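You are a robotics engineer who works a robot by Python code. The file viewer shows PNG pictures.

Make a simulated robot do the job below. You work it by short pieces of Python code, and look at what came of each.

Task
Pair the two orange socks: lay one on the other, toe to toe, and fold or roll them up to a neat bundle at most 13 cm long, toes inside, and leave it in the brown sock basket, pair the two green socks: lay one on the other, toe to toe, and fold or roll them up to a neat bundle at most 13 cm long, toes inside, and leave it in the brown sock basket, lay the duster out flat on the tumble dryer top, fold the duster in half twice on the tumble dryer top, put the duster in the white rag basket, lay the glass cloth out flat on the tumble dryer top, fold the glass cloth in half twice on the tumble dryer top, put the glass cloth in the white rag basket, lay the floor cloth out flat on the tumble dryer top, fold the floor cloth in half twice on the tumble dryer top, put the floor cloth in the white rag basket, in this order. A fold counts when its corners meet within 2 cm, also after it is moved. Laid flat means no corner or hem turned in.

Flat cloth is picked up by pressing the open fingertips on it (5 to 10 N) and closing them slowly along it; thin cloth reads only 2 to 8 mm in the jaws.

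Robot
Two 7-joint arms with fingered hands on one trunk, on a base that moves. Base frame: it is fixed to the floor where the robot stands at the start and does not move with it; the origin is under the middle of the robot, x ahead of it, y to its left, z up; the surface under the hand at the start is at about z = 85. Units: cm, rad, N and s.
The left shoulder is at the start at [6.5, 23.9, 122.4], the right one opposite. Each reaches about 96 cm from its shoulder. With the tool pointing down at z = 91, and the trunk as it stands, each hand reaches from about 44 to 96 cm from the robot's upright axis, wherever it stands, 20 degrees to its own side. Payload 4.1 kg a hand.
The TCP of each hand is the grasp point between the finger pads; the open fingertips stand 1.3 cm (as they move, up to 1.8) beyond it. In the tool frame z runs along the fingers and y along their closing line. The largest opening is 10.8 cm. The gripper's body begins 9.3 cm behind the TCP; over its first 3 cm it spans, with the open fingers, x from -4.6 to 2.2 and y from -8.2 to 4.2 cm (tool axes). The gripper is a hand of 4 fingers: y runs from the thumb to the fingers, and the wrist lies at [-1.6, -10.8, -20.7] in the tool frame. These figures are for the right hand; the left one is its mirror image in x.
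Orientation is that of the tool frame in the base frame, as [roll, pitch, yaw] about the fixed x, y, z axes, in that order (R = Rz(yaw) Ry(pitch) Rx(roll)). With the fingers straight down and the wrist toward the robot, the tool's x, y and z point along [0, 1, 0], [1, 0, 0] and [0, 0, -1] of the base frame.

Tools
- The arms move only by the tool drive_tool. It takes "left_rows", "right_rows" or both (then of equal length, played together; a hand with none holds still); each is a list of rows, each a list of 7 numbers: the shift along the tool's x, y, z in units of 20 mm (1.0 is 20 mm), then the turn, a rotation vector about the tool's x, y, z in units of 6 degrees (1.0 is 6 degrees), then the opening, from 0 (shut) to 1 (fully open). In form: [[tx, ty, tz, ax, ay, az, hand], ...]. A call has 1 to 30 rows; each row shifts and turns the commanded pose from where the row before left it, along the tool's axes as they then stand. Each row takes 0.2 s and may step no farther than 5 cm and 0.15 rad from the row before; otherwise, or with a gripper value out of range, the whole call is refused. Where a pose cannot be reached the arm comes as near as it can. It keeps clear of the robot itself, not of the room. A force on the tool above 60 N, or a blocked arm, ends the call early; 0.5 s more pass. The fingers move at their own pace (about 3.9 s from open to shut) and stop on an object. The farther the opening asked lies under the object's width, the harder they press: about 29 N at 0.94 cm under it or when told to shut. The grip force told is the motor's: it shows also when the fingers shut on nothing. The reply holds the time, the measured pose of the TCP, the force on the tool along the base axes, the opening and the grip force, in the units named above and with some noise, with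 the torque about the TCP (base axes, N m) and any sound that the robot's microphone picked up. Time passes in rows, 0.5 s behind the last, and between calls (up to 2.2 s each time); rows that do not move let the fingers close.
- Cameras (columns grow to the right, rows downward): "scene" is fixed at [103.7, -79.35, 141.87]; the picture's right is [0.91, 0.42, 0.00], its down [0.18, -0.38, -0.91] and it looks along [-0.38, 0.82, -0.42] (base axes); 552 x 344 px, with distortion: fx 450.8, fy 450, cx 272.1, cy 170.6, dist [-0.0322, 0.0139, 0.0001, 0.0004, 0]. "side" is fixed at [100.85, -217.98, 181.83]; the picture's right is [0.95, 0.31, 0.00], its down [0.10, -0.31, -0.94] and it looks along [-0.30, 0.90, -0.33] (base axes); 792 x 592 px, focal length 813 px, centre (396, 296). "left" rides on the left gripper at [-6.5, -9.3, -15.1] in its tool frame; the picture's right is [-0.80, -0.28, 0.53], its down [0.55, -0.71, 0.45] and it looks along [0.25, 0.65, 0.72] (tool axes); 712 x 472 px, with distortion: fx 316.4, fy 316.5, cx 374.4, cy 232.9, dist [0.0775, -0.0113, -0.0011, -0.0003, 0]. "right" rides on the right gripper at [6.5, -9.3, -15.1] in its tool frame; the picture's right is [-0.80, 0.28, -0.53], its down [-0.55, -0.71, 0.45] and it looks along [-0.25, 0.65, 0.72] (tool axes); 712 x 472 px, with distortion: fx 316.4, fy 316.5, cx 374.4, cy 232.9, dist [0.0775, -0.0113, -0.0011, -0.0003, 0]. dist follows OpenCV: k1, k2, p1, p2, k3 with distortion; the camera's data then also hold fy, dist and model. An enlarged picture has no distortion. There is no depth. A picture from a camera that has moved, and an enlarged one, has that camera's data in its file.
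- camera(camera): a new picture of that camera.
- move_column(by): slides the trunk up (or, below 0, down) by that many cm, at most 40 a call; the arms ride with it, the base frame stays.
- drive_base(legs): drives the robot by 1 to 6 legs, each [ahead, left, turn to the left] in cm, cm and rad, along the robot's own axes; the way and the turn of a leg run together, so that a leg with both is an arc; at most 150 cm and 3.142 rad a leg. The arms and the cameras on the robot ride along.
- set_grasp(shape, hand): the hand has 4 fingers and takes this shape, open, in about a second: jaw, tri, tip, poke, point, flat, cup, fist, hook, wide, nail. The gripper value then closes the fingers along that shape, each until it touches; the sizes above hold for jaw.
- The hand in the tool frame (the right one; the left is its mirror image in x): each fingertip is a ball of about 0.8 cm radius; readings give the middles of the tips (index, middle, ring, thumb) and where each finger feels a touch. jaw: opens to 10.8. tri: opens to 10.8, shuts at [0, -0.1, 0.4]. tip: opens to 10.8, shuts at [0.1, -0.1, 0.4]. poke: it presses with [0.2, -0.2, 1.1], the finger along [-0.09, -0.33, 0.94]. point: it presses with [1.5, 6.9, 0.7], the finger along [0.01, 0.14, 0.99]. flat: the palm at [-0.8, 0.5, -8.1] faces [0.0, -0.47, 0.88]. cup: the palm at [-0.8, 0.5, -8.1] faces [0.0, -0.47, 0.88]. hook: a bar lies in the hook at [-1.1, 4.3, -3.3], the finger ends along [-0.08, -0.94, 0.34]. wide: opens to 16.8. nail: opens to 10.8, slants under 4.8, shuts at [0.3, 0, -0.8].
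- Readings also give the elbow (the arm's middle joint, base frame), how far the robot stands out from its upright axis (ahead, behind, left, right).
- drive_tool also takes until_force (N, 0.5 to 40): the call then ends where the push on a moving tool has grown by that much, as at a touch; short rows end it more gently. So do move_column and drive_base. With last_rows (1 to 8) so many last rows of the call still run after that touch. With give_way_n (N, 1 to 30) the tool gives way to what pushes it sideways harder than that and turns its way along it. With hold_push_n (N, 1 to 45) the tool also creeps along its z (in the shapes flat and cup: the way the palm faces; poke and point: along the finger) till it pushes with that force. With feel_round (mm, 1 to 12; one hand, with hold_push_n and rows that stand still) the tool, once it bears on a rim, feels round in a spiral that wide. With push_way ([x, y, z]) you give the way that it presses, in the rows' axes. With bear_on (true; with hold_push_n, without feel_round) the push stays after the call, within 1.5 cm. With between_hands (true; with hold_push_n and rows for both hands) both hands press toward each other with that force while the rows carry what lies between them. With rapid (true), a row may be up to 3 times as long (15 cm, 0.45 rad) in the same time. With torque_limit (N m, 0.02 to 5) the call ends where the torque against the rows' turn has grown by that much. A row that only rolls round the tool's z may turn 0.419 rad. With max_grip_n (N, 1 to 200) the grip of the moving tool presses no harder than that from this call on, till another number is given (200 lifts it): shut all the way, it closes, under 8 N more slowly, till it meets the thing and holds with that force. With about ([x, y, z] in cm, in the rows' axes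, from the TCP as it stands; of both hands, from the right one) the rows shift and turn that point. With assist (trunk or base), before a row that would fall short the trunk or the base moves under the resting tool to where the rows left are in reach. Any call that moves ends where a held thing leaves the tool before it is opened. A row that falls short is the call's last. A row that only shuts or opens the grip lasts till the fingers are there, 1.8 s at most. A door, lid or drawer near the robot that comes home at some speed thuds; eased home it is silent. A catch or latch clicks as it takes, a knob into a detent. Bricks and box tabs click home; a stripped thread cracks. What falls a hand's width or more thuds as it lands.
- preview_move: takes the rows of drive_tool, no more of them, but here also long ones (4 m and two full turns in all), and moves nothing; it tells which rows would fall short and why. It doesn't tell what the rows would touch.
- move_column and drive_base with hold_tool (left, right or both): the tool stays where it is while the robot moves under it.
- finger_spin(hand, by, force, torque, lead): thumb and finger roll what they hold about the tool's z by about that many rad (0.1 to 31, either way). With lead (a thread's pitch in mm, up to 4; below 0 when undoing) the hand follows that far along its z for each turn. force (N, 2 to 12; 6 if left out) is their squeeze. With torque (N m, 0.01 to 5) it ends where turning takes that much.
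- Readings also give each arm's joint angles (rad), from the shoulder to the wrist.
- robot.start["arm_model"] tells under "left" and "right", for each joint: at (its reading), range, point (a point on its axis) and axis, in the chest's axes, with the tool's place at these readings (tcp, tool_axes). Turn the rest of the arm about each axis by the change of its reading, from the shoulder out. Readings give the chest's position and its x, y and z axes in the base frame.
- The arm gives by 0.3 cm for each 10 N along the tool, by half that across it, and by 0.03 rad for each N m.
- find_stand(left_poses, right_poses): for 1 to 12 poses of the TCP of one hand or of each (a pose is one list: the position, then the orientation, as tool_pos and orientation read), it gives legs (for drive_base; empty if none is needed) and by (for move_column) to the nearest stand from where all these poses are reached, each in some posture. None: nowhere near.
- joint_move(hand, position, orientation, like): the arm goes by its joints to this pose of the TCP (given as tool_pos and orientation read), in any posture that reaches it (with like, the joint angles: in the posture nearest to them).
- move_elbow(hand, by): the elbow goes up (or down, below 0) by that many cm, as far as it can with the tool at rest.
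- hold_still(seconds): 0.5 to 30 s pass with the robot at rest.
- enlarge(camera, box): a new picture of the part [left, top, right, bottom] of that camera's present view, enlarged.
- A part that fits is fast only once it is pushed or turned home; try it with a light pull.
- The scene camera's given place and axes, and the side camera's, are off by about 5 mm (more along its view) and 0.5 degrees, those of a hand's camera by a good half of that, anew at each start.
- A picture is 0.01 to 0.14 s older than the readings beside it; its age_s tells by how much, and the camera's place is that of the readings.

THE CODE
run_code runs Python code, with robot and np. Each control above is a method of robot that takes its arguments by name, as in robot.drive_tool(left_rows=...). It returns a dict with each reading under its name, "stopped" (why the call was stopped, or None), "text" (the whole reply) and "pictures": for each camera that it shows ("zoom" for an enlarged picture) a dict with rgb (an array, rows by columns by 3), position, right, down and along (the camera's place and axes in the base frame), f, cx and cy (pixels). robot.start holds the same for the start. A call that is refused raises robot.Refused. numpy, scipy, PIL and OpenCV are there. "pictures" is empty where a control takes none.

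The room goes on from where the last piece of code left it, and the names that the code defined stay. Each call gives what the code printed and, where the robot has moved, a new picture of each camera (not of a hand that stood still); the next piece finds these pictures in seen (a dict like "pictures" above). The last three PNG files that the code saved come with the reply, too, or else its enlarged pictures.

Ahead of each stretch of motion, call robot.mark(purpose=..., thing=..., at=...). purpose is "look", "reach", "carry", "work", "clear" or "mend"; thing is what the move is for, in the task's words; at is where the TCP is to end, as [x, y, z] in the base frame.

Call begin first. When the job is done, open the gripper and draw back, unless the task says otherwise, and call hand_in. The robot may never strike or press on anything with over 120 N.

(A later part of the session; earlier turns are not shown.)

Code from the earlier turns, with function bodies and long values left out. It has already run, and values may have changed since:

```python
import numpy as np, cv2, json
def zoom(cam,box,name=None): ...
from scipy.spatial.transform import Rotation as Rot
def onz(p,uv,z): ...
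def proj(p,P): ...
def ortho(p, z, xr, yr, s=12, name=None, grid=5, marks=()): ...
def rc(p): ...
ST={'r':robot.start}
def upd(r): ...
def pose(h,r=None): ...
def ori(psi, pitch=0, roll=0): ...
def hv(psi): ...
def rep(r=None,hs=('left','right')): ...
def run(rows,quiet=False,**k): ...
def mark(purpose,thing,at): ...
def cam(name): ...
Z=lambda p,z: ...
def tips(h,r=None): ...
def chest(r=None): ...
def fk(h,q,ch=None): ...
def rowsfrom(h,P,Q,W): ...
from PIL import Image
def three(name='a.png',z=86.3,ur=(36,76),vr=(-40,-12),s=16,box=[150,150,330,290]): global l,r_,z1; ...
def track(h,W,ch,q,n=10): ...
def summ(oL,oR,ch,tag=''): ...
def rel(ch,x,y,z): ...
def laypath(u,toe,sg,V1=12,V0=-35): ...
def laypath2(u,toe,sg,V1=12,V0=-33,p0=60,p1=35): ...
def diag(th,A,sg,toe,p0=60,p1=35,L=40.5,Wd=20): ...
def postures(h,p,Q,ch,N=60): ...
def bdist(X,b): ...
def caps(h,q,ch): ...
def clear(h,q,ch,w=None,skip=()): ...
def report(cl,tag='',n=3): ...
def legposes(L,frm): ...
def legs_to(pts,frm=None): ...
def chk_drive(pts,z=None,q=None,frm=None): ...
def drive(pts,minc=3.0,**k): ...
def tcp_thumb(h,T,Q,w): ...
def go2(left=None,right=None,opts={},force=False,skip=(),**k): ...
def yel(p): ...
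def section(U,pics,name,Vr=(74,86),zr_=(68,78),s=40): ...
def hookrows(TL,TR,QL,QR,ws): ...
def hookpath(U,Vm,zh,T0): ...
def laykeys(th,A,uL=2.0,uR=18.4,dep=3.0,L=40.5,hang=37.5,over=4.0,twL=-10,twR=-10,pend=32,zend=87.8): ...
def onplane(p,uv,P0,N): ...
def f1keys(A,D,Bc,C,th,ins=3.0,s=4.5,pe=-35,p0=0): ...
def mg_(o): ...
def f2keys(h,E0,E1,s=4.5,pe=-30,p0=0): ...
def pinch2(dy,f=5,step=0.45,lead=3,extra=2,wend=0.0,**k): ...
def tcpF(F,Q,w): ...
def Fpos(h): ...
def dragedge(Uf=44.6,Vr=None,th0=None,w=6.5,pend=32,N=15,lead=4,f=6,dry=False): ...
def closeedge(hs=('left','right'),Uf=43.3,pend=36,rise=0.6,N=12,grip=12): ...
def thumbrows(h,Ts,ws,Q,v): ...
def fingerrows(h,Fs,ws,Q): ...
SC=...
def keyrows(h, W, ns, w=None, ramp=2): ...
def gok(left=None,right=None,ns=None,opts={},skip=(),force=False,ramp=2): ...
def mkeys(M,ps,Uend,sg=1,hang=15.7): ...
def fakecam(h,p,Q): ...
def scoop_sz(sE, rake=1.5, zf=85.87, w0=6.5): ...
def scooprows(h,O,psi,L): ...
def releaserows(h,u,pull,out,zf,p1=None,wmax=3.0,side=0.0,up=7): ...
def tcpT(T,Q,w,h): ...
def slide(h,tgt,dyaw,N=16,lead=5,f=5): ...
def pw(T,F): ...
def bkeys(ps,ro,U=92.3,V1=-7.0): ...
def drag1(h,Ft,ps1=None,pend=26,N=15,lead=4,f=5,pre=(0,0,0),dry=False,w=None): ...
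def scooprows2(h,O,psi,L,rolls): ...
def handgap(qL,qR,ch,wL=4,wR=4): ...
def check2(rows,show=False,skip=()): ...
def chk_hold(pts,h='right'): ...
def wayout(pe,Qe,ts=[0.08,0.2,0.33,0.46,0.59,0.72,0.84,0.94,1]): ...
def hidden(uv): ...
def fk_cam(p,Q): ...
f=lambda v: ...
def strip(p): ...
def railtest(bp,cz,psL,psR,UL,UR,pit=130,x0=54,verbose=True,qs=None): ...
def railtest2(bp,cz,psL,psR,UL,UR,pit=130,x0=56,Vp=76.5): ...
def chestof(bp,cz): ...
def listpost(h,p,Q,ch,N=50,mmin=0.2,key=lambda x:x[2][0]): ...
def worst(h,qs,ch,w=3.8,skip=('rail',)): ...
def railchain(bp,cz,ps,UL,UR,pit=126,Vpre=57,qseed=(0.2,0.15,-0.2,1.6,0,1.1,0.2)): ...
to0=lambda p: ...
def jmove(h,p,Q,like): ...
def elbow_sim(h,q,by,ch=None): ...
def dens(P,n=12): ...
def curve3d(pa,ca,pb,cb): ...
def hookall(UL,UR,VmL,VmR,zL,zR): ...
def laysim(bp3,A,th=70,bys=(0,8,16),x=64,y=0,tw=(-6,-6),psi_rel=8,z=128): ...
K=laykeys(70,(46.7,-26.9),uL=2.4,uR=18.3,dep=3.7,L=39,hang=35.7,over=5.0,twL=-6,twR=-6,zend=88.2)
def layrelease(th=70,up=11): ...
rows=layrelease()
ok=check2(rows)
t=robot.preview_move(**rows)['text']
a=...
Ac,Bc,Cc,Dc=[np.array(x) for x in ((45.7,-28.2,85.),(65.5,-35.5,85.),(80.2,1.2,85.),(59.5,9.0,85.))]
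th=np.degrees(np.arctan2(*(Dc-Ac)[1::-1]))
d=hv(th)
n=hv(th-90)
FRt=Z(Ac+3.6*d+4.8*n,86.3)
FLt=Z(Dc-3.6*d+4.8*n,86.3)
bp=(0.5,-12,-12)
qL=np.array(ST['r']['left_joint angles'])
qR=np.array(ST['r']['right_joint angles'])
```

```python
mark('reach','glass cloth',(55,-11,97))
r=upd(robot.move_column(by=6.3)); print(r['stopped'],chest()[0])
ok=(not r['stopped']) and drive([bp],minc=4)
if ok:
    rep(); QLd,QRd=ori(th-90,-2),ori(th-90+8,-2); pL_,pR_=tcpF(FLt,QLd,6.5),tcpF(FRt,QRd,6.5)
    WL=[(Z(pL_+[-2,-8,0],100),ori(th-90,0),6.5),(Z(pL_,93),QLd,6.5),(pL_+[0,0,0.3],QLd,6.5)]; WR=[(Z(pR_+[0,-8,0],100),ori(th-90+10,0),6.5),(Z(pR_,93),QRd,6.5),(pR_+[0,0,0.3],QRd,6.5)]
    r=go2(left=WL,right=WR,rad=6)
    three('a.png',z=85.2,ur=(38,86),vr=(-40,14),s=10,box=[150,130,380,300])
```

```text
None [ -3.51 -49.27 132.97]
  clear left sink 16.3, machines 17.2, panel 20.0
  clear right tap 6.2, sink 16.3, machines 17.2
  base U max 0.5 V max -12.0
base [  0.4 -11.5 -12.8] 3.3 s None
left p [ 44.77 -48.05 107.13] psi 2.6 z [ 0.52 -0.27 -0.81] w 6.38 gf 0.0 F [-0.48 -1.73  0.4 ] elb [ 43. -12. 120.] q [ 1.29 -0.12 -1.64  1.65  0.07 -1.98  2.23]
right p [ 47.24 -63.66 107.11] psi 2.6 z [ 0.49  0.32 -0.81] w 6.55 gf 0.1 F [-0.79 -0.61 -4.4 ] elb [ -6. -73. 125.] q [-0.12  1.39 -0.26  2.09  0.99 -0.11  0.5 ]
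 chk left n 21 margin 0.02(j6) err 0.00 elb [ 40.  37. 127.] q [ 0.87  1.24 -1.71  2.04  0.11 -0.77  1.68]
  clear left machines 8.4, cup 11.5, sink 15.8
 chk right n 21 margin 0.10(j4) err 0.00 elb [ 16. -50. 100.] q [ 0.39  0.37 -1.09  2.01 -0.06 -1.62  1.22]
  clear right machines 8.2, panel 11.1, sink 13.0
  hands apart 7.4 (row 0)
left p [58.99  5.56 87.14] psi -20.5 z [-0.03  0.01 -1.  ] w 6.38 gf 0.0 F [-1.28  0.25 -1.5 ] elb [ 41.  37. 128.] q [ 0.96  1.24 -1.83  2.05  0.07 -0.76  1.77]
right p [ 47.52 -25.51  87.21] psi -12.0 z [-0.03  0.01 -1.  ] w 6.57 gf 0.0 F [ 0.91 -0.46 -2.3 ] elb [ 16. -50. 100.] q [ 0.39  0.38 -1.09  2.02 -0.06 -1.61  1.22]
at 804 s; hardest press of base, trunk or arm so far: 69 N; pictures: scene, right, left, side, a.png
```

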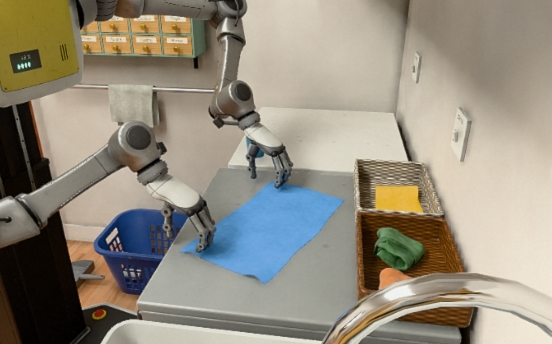

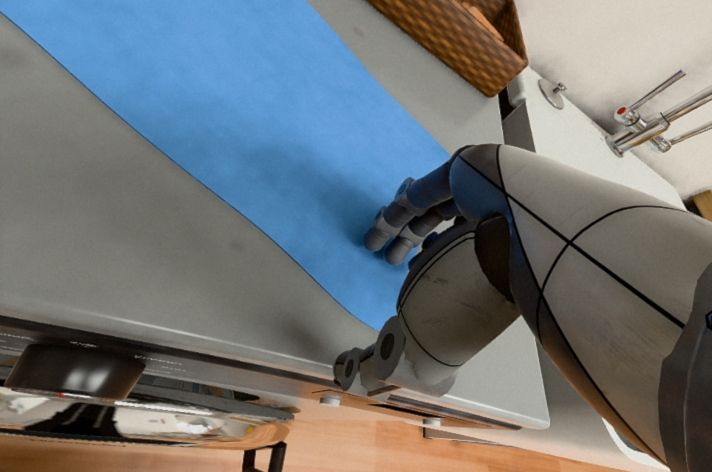

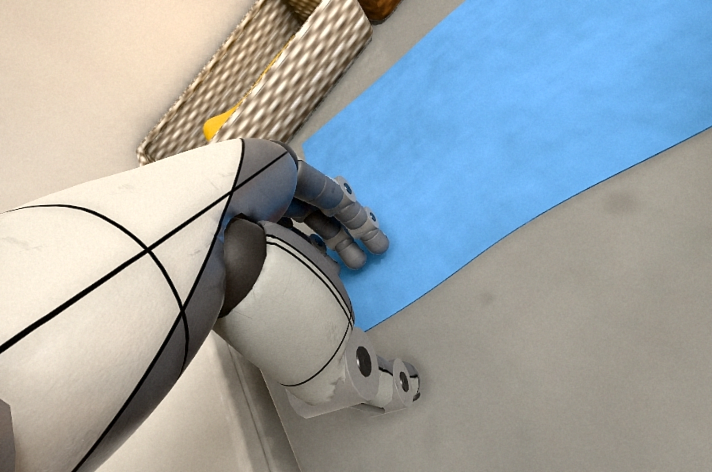

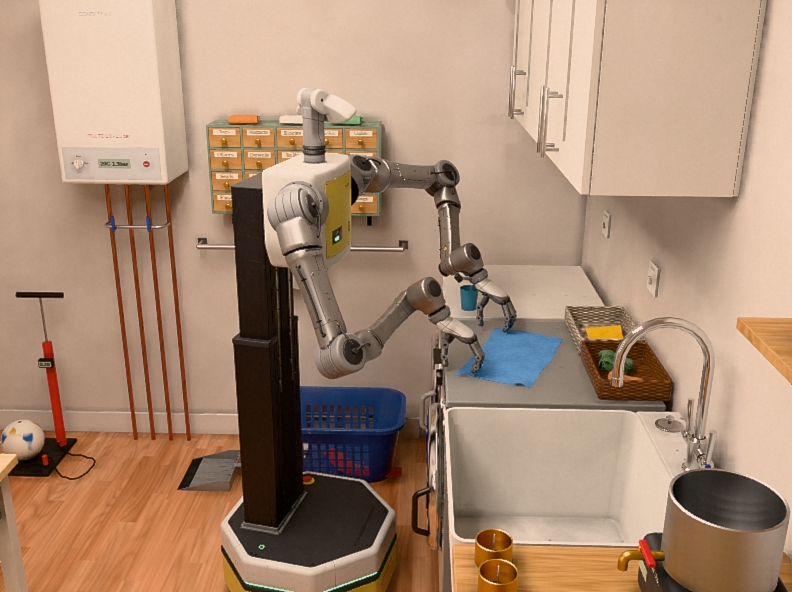

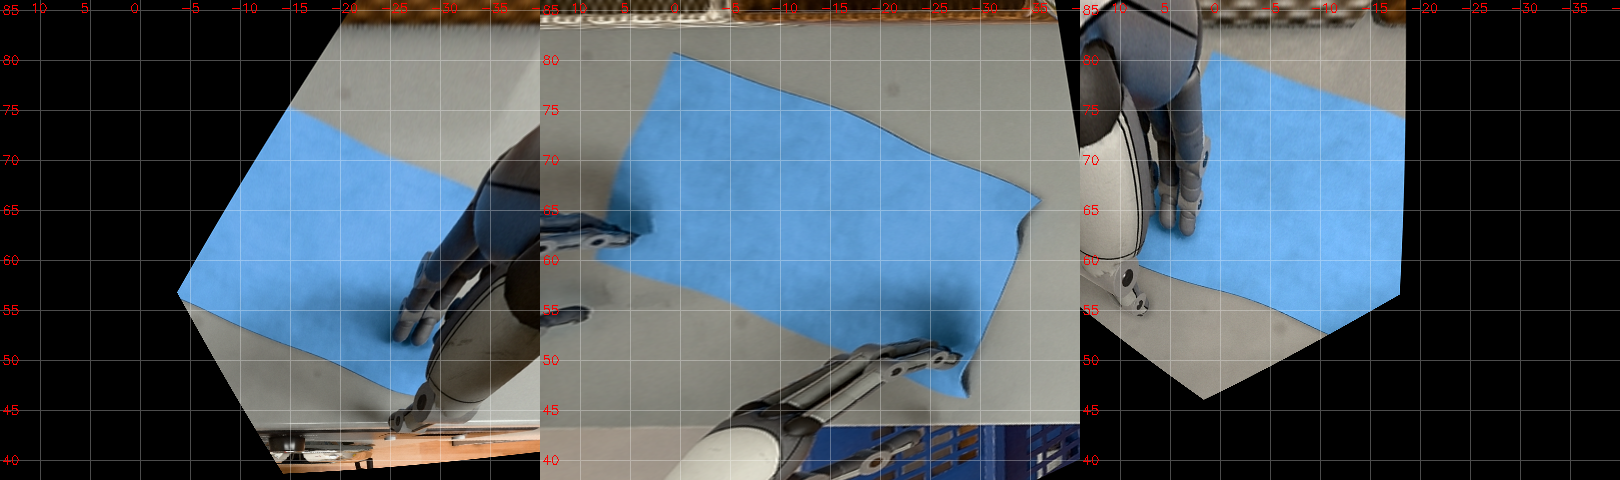

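```python
mark('work','glass cloth',(41.5,-10,84.5))
r=dragedge(Uf=44.9,Vr=-26.0)
print(tips('left'),tips('right'))
three('a.png',z=85.2,ur=(34,70),vr=(-38,16),s=10,box=[120,130,380,300])
```

```text
chk left n 20 margin 0.17(j4) err 0.00 elb [ 31.  36. 111.] q [ 0.42  0.97 -1.93  2.09 -0.9  -1.77  2.25]
  clear left machines 7.1, panel 7.3, doors 9.8
 chk right n 20 margin 0.39(j6) err 0.00 elb [  1. -58. 101.] q [ 0.07  0.65 -1.21  1.94 -0.99 -0.83  1.55]
  clear right machines 6.9, panel 7.1, doors 9.8
  hands apart 16.5 (row 7)
every row is in reach
left fingertips at the last pose, as now bent (base frame): [[41.8, 17.4, 86.6], [41.3, 19.2, 86.6 {'left_rows': array([0.13, 0.7 , 0.22, 0.94, 0.05, 0.26]), 'right_rows': array([0.09, 0.26, 0.11, 0.47, 0.1 , 0.26])}
left p [41.34  6.36 84.03] psi -0.1 z [ 0.54 -0.   -0.84] w 6.64 gf 0.0 F [-0.09 -1.43  4.6 ] elb [ 29.  37. 110.] q [ 0.34  0.97 -1.83  2.05 -0.93 -1.71  2.21]
right p [ 41.44 -26.57  83.97] psi 8.1 z [ 0.54  0.07 -0.84] w 6.65 gf 0.0 F [ 3.27 -0.91  8.1 ] elb [  1. -56. 100.] q [ 0.04  0.63 -1.17  1.89 -1.04 -0.79  1.57]
[[44.98  5.5  85.86]
 [44.89  7.38 85.82]
 [44.78  9.1  86.17]
 [38.06  6.76 81.53]] [[ 44.97 -25.25  85.86]
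 [ 45.2  -27.09  85.92]
 [ 45.1  -28.86  86.08]
 [ 38.25 -27.45  81.45]]
at 809 s; hardest press of base, trunk or arm so far: 69 N; pictures: scene, right, left, side, a.png
```

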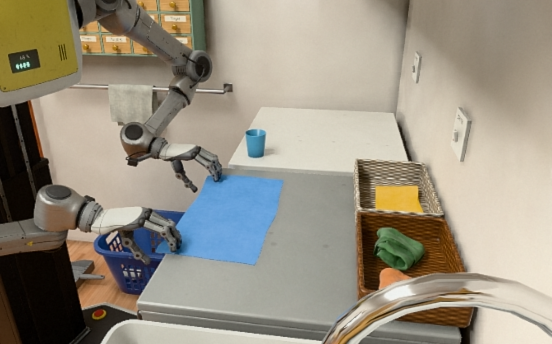

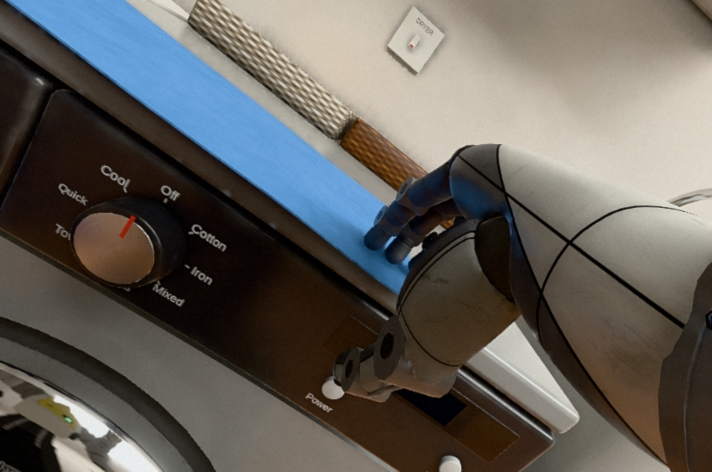

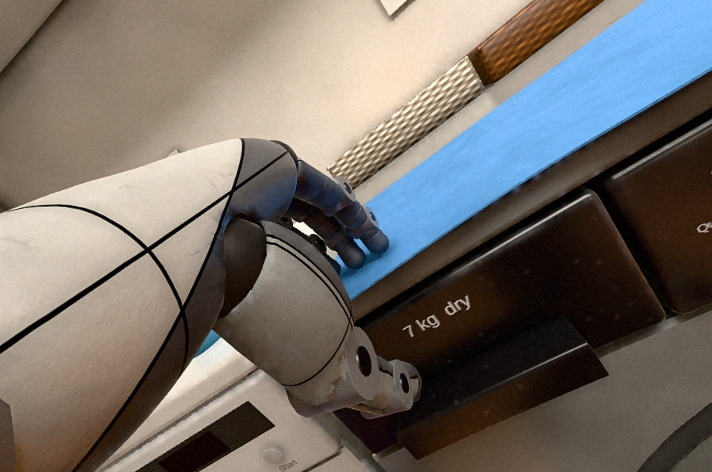

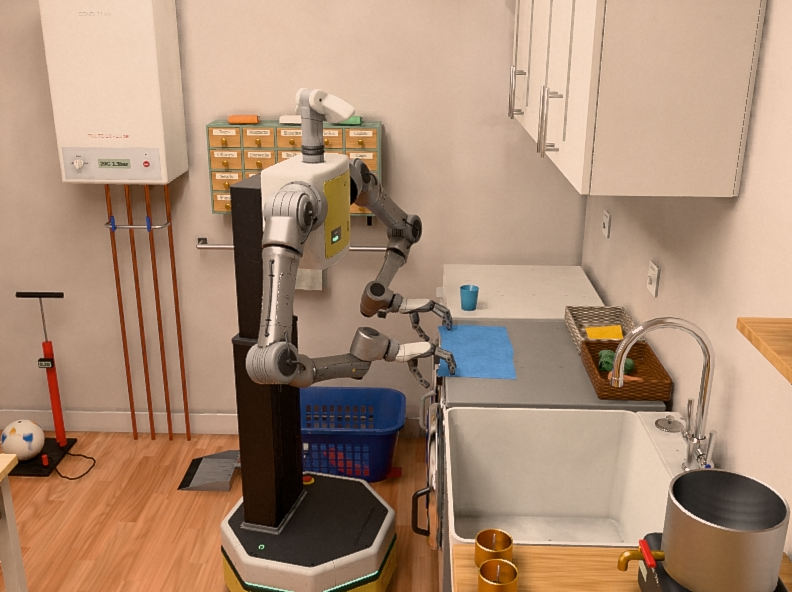

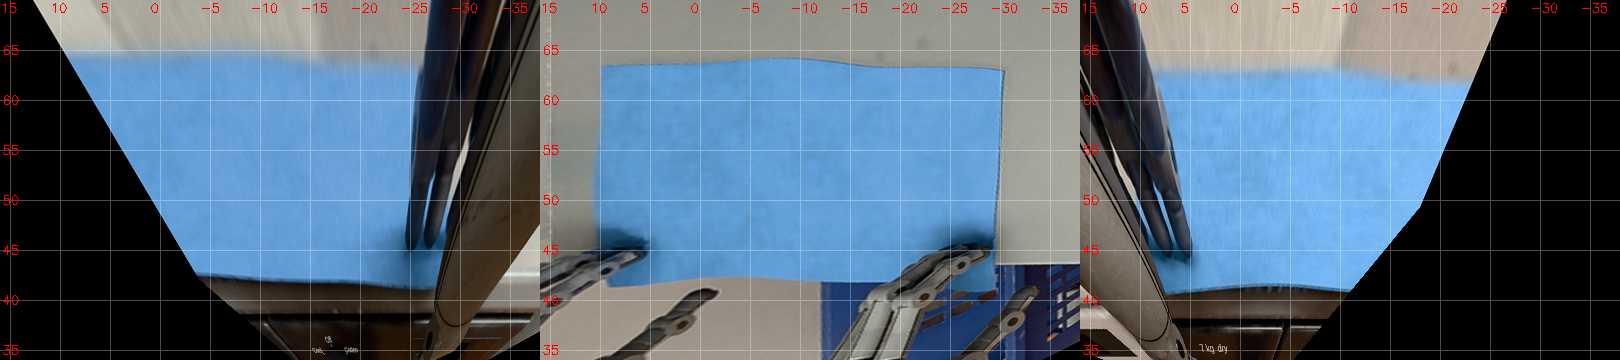

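```python
S_=rc(zoom('scene',[140,150,310,290])); Image.fromarray(ortho(S_,85.15,(38,68),(-35,15),24,grid=1)).save('c.png')
L1_=[(x[0]-41.4+(0.15 if i>2 else 0),x[1],x[2],x[3]) for i,x in enumerate(SC)]
rows={}
for h,ps in (('left',0),('right',8)):
    F=Fpos(h); O=F[:2]-hv(ps)[:2]*(F[0]-41.4)/hv(ps)[0]; rw,P=scooprows(h,O,ps,L1_); rows.update(rw); print(O,np.abs(np.array(rw[h+'_rows']))[:,:6].max(0))
ok=check2(rows); t=robot.preview_move(**rows)['text']; print(t[:40])
if ok and 'every row' in t:
    mark('reach','glass cloth',(42.8,-10,86.6)); r=run(rows,max_grip_n=12); print(tips('left'),tips('right'))
    zl_=rc(zoom('left',[300,200,560,400])); zr_=rc(zoom('right',[200,190,460,400])); Image.fromarray(np.hstack([zl_['rgb'],zr_['rgb']])).save('a.png')
    a=rc(zoom('scene',[140,150,310,290],'b.png'))
```

```text
[41.4   6.44] [0.04 0.32 0.26 1.1  0.02 0.02]
[ 41.4  -26.69] [0.05 0.32 0.26 1.03 0.03 0.02]
 chk left n 15 margin 0.08(j6) err 0.00 elb [ 29.  36. 110.] q [ 0.34  0.95 -1.82  2.   -1.05 -1.79  2.21]
  clear left panel 4.1, machines 5.4, doors 8.0
 chk right n 15 margin 0.67(j4) err 0.00 elb [ -2. -55. 100.] q [-0.02  0.59 -1.05  1.85 -1.31 -0.68  1.74]
  clear right panel 3.9, machines 5.2, doors 7.8
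  hands apart 17.4 (row 14)
every row is in reach
left fingertips at
left p [42.7   6.46 86.53] psi -0.2 z [ 0.66  0.   -0.75] w 0.0 gf 12.2 F [-1.9  -0.09  3.  ] elb [ 23.  38. 108.] q [ 0.11  0.95 -1.51  2.   -1.16 -1.59  2.1 ]
right p [ 42.65 -26.55  86.32] psi 8.0 z [ 0.65  0.1  -0.75] w 0.0 gf 11.3 F [1.44 0.32 3.  ] elb [ -0. -56. 100.] q [ 0.01  0.61 -1.1   1.85 -1.28 -0.71  1.75]
[[43.17  5.53 86.36]
 [43.53  7.41 86.43]
 [42.76  9.24 86.49]
 [42.03  6.51 85.42]] [[ 43.36 -25.54  86.35]
 [ 43.3  -27.35  85.98]
 [ 43.13 -29.21  86.28]
 [ 42.03 -26.6   85.06]]
at 813 s; hardest press of base, trunk or arm so far: 69 N; pictures: scene, right, left, side, c.png, a.png, b.png
```

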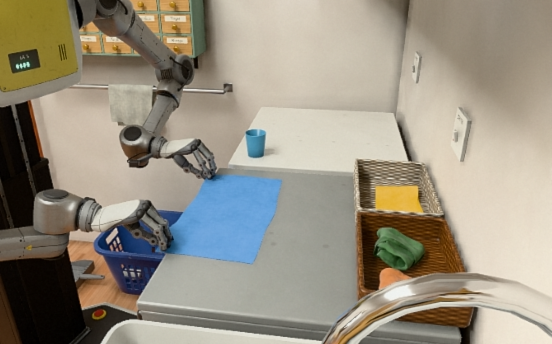

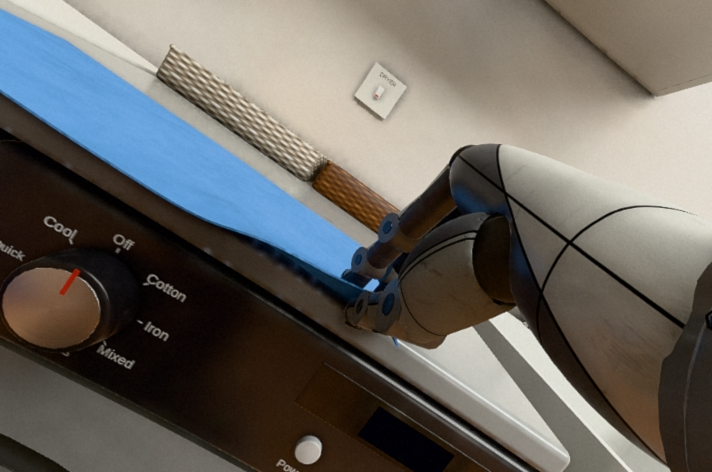

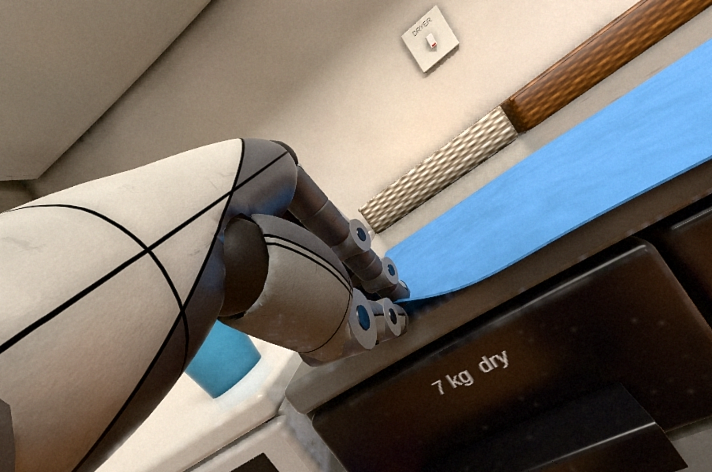

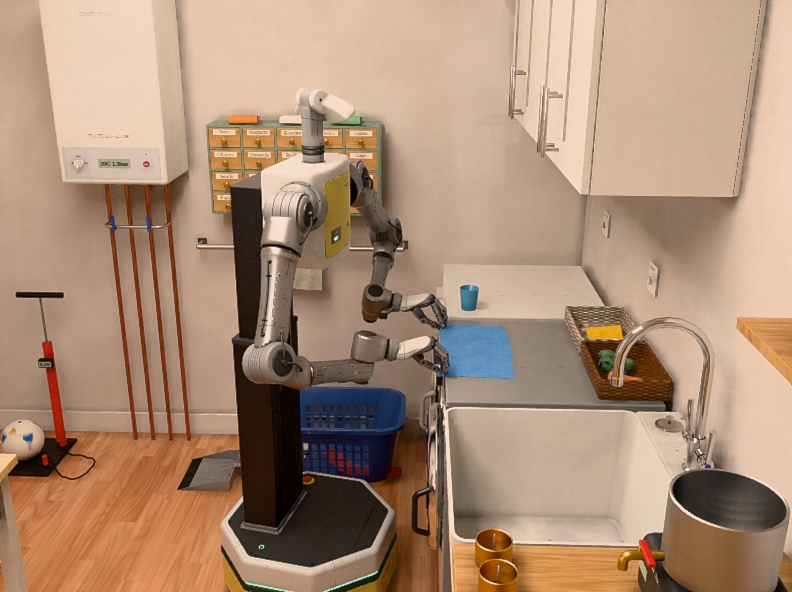

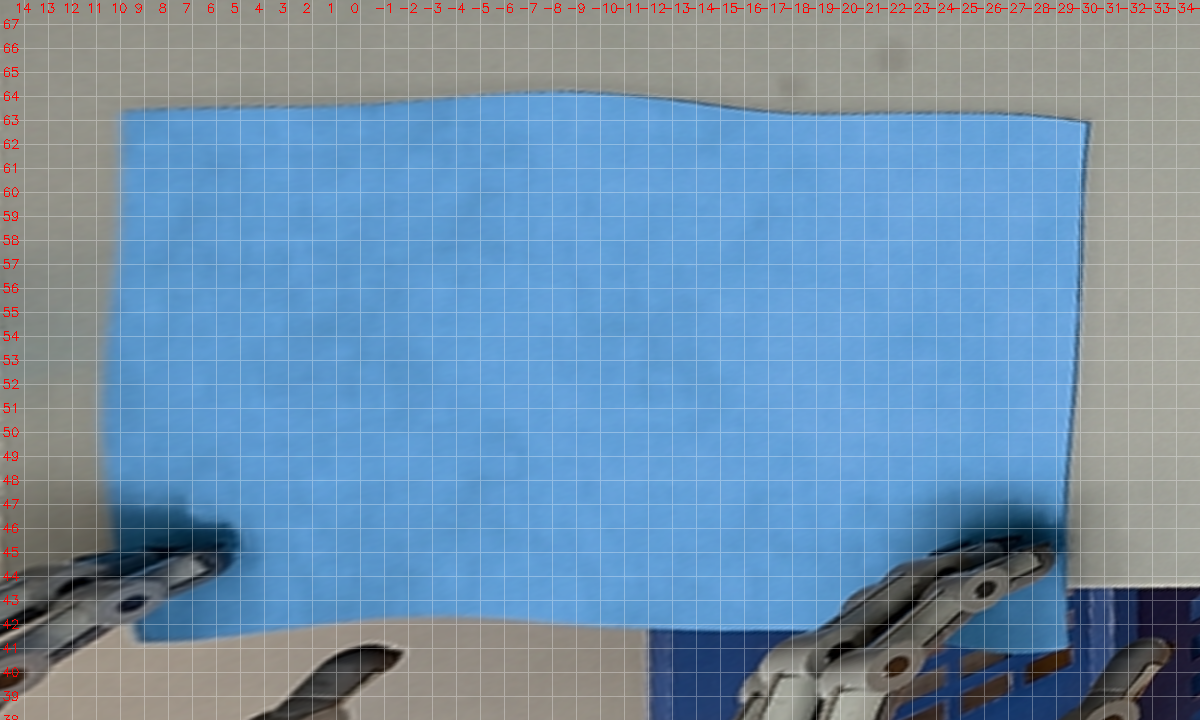

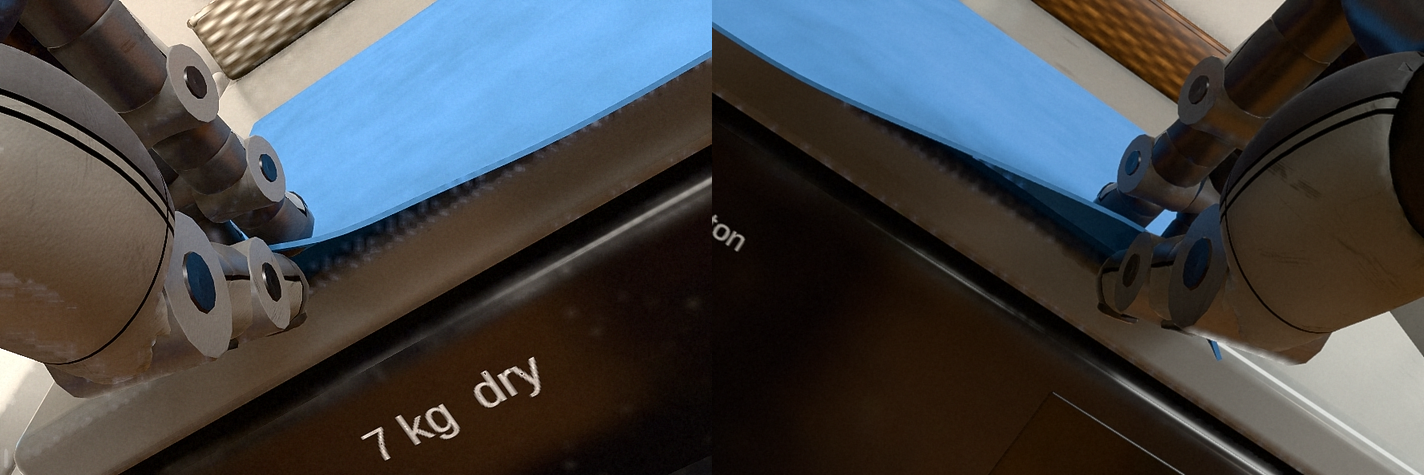

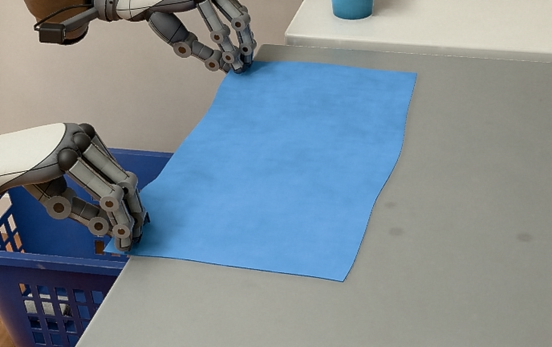

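```python
for n_ in ('FK','KK','F1','F0'):
    try: print(n_,str(globals()[n_])[:700])
    except Exception as e: print(n_,e)
Bs,Cs=onz(a,(343,281),85.15),onz(a,(416,72),85.15); print(Bs,Cs)
# the scene camera against the fingertips
for h in ('left','right'): print(h,proj(a,tips(h)).round(0).tolist())
```

```text
FK [(array([43.72,  5.56, 91.8 ]), array([[ 0.62,  0.68,  0.39],
       [ 0.79, -0.53, -0.31],
       [ 0.  ,  0.5 , -0.87]])), (array([48.09,  1.89, 97.3 ]), array([[ 0.62,  0.78,  0.11],
       [ 0.79, -0.61, -0.09],
       [ 0.  ,  0.14, -0.99]])), (array([54.21, -3.25, 99.  ]), array([[ 0.62,  0.76, -0.19],
       [ 0.79, -0.6 ,  0.15],
       [ 0.  , -0.24, -0.97]])), (array([61.11, -9.03, 96.  ]), array([[ 0.62,  0.68, -0.41],
       [ 0.79, -0.53,  0.32],
       [ 0.  , -0.52, -0.86]])), (array([ 65.48, -12.7 ,  89.6 ]), array([[ 0.62,  0.6 , -0.51],
       [ 0.79, -0.47,  0.4 ],
       [ 0.  , -0.64, -0.77]]))]
KK {'left': [(array([54.87,  4.11, 86.4 ]), array([[ 0.27,  0.96,  0.  ],
       [ 0.96, -0.27,  0.  ],
       [ 0.  ,  0.  , -1.  ]])), (array([40.75,  4.19, 84.19]), array([[ 0.  ,  0.85,  0.53],
       [ 1.  ,  0.  ,  0.  ],
       [ 0.  ,  0.53, -0.85]])), (array([42.6 ,  4.19, 85.6 ]), array([[ 0.  ,  0.82,  0.57],
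       [ 1.  ,  0.  ,  0.  ],
       [ 0.  ,  0.57, -0.82]])), (array([45.5 ,  4.19, 90.3 ]), array([[ 0.  ,  0.93,  0.37],
       [ 1.  ,  0.  ,  0.  ],
       [ 0.  ,  0.37, -0.93]])), (array([51.  ,  4.19, 92.3 ]), array([[ 0.,  1.,  0.],
       [ 1.,  0.,  0.],
       [ 0.,  0., -1.]])), (array([58.8 ,  4.19, 88.3 ]), array([[ 0.  ,  0.74, -0.67],
       [ 1.  ,  0.  ,  0.  
F1 {'right': array([ 44.4, -27.8,  86. ]), 'left': array([44.4 ,  4.19, 86.  ])}
F0 {'left': array([58.77,  3.  , 86.  ]), 'right': array([ 50.04, -27.78,  86.  ])}
[ 62.38 -30.08  85.15] [62.84 10.16 85.15]
left [[240.0, 68.0], [248.0, 61.0], [246.0, 53.0], [233.0, 71.0]]
right [[144.0, 219.0], [136.0, 233.0], [126.0, 242.0], [127.0, 236.0]]
at 813 s; hardest press of base, trunk or arm so far: 69 N; pictures: none, as the robot has not moved
```

```python
def fold1keys(h,ps,end):
    p=pose(h)[0]; e=np.array(end,float); K=[]
    for t,z,pi in ((0.10,90.5,28),(0.33,93.2,8),(0.60,93.5,-14),(0.84,91.6,-31),(1,88.2,-42)):
        K.append((Z(p+(e-p)*t,z),Rot.from_euler('y',-pi,degrees=True).as_matrix()@ori(ps,0),0))
    return K
KL=fold1keys('left',0,(59.7,7.05,0)); KR=fold1keys('right',6,(59.0,-26.8,0))
print(KL[-1][1],ori(0,-42))
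mark('work','glass cloth',(59.3,-10,88.2))
r=gok(left=KL,right=KR,ns=[3,4,4,4,4])
a=rc(zoom('scene',[160,150,330,290],'b.png'))
zl_=rc(zoom('left',[280,130,600,400])); zr_=rc(zoom('right',[140,130,460,400])); Image.fromarray(np.hstack([zl_['rgb'],zr_['rgb']])).save('a.png')
```

```text
[[ 0.    0.74 -0.67]
 [ 1.    0.    0.  ]
 [ 0.   -0.67 -0.74]] [[ 0.    0.74 -0.67]
 [ 1.    0.    0.  ]
 [ 0.   -0.67 -0.74]]
 chk left n 21 margin 0.06(j4) err 0.00 elb [ 43.  32. 123.] q [ 0.86  1.04 -1.23  1.74  1.31 -1.3   1.09]
  clear left machines 7.5, panel 8.2, cup 11.6
 chk right n 21 margin 0.31(j6) err 0.00 elb [ 34. -44. 111.] q [ 0.9   0.21 -0.86  1.21  0.93 -1.67  0.63]
  clear right machines 7.2, panel 7.9, doors 13.4
  hands apart 16.1 (row 3)
  step 1.5 cm 5.5 deg
left p [59.71  7.04 88.02] psi -0.1 z [-0.67 -0.01 -0.74] w 0.0 gf 12.4 F [-1.23  1.17 -1.3 ] elb [ 43.  33. 123.] q [ 0.85  1.05 -1.23  1.76  1.31 -1.28  1.11]
right p [ 59.06 -26.76  88.08] psi 7.8 z [-0.67 -0.   -0.74] w 0.0 gf 11.9 F [ 1.4   0.54 -2.2 ] elb [ 34. -44. 111.] q [ 0.89  0.21 -0.85  1.24  0.91 -1.68  0.63]
at 818 s; hardest press of base, trunk or arm so far: 69 N; pictures: scene, right, left, side, b.png, a.png
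```

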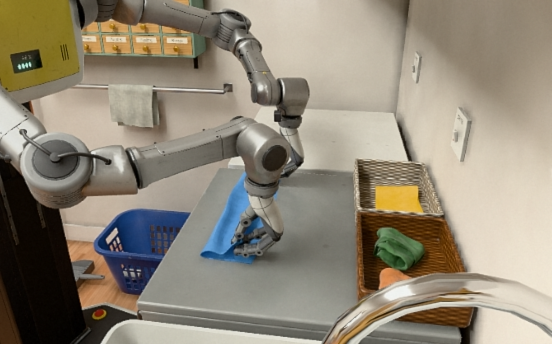

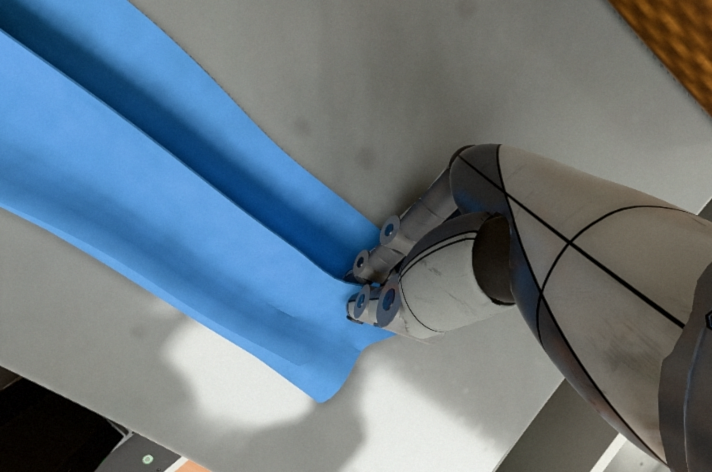

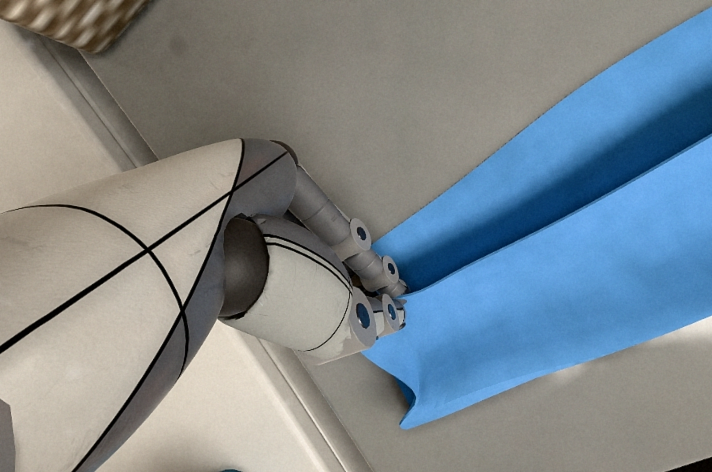

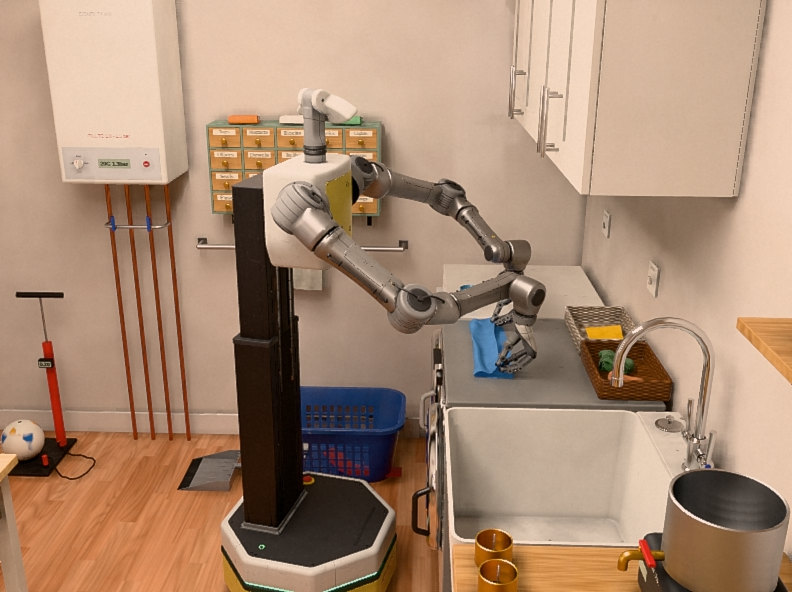

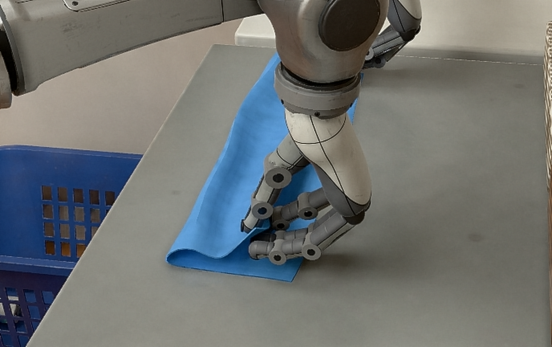

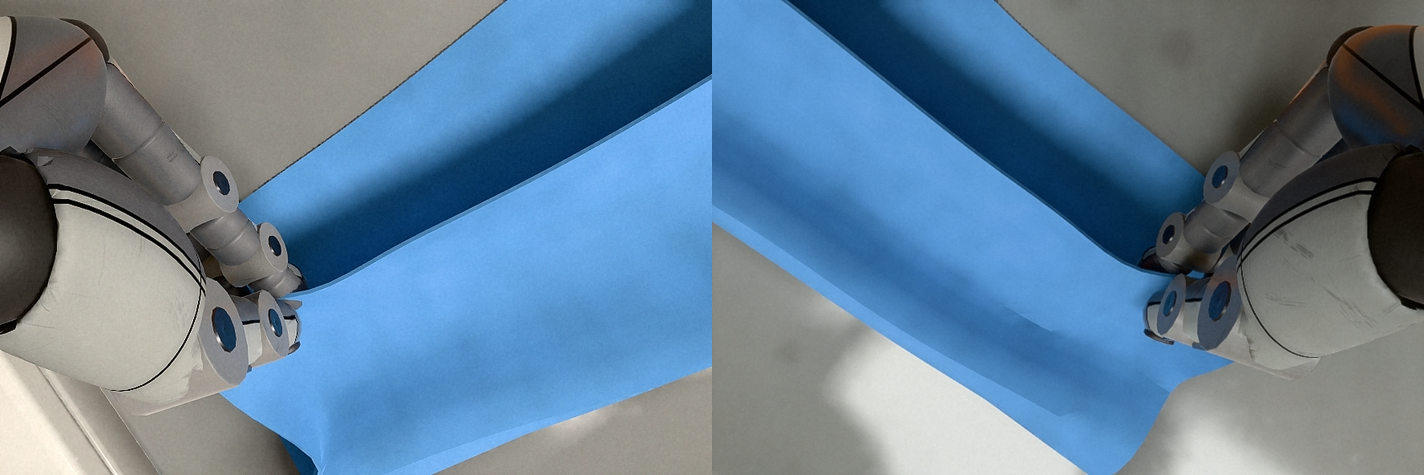

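```python
print('B',onz(a,(291,281),85.15),'crease',onz(a,(167,262),85.7))
r_=cam('right'); l=cam('left')
Image.fromarray(np.hstack([ortho(p,85.3,(44,68),(-35,15),13,grid=2) for p in (r_,l)])).save('a.png')
# held hem: intersect the two hand views at its middle
for z in (87.5,88.5,89.5):
    print(z,[onz(r_,uv,z).round(1).tolist() for uv in ((0,31),(120,118),(250,210),(335,280))],[onz(l,uv,z).round(1).tolist() for uv in ((711,134),(600,200),(480,262),(415,292))])
a2=rc(zoom('scene',[190,215,290,280],'b.png')); b=rc(zoom('side',[460,320,550,390],'c.png'))
```

```text
B [ 62.16 -30.1   85.15] crease [ 51.39 -29.91  85.7 ]
87.5 [[58.6, -5.9, 87.5], [58.6, -11.2, 87.5], [58.7, -18.4, 87.5], [58.4, -24.6, 87.5]] [[58.1, -10.0, 87.5], [58.0, -5.2, 87.5], [58.3, 1.1, 87.5], [58.7, 5.2, 87.5]]
88.5 [[58.8, -6.7, 88.5], [58.8, -11.8, 88.5], [58.9, -18.6, 88.5], [58.6, -24.4, 88.5]] [[58.4, -9.4, 88.5], [58.2, -4.9, 88.5], [58.5, 1.1, 88.5], [58.9, 4.9, 88.5]]
89.5 [[58.9, -7.6, 89.5], [58.9, -12.3, 89.5], [59.1, -18.7, 89.5], [58.8, -24.2, 89.5]] [[58.6, -8.9, 89.5], [58.5, -4.6, 89.5], [58.8, 1.1, 89.5], [59.2, 4.7, 89.5]]
at 818 s; hardest press of base, trunk or arm so far: 69 N; pictures: a.png, b.png, c.png
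```

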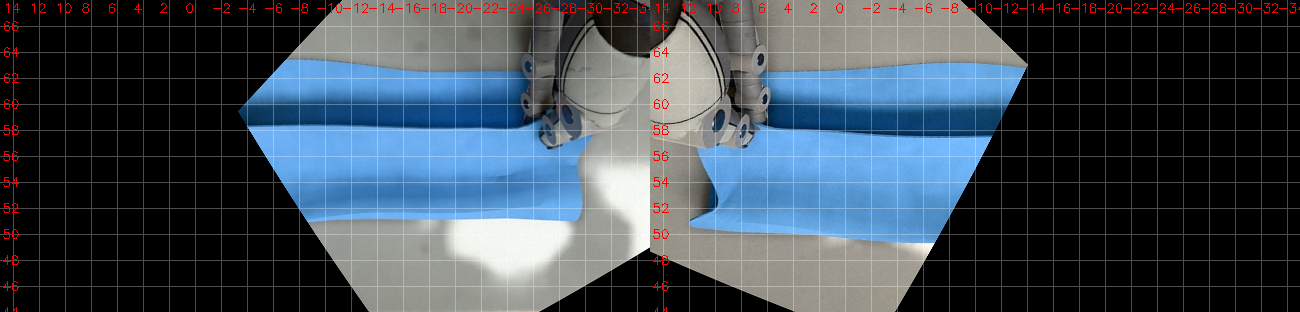

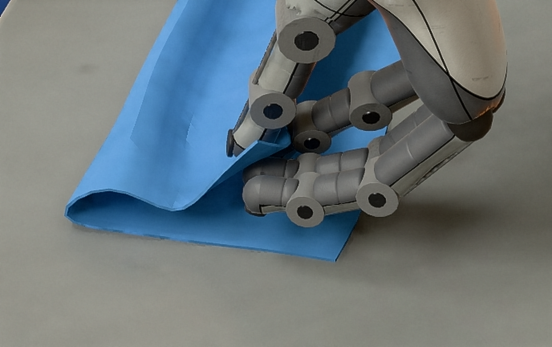

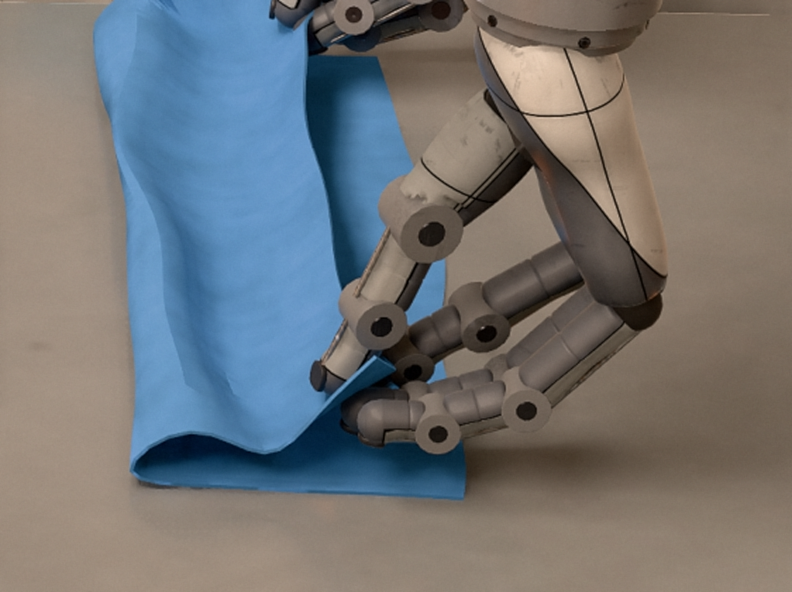

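```python
rows={}
for h in ('left','right'):
    rw,P=releaserows(h,np.array([1.,0,0]),0.7,5.0,87.05,p1=-28); rows.update(rw); print(h,P[2],P[-1],np.abs(np.array(rw[h+'_rows']))[:,:6].max(0))
ok=check2(rows); t=robot.preview_move(**rows)['text']; print(t[:40])
if ok and 'every row' in t:
    mark('clear','glass cloth',(64,-10,95.5)); r=run(rows)
    three('a.png',z=85.4,ur=(44,70),vr=(-35,15),s=11,box=[160,150,330,290]); a2=rc(zoom('scene',[190,215,290,280],'b.png'))
```

```text
left [60.41  7.04 87.88] [64.4   7.04 95.48] [0.   0.61 0.93 0.46 0.09 0.  ]
right [ 59.76 -26.72  87.88] [ 63.76 -26.93  95.48] [0.07 0.61 0.93 0.46 0.87 0.  ]
 chk left n 14 margin 0.61(j4) err 0.00 elb [ 43.  34. 127.] q [ 0.91  1.15 -1.19  1.91  1.15 -1.28  1.21]
  clear left machines 7.1, baskets 11.4, cup 12.0
 chk right n 14 margin 0.31(j6) err 0.00 elb [ 35. -46. 113.] q [ 0.95  0.27 -0.84  1.41  0.8  -1.66  0.66]
  clear right machines 7.2, baskets 11.8, sink 16.0
  hands apart 15.4 (row 2)
every row is in reach
left fingertips at
left p [64.4   7.03 95.52] psi -0.1 z [-0.47  0.01 -0.88] w 2.95 gf 0.2 F [-1.45  1.13 -1.4 ] elb [ 43.  34. 127.] q [ 0.92  1.15 -1.19  1.9   1.16 -1.28  1.21]
right p [ 63.74 -26.99  95.38] psi 7.8 z [-0.46 -0.07 -0.88] w 2.94 gf 0.1 F [ 0.8  -2.71 -5.6 ] elb [ 35. -47. 114.] q [ 0.98  0.31 -0.91  1.42  0.86 -1.62  0.7 ]
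at 821 s; hardest press of base, trunk or arm so far: 69 N; pictures: scene, right, left, side, a.png, b.png
```

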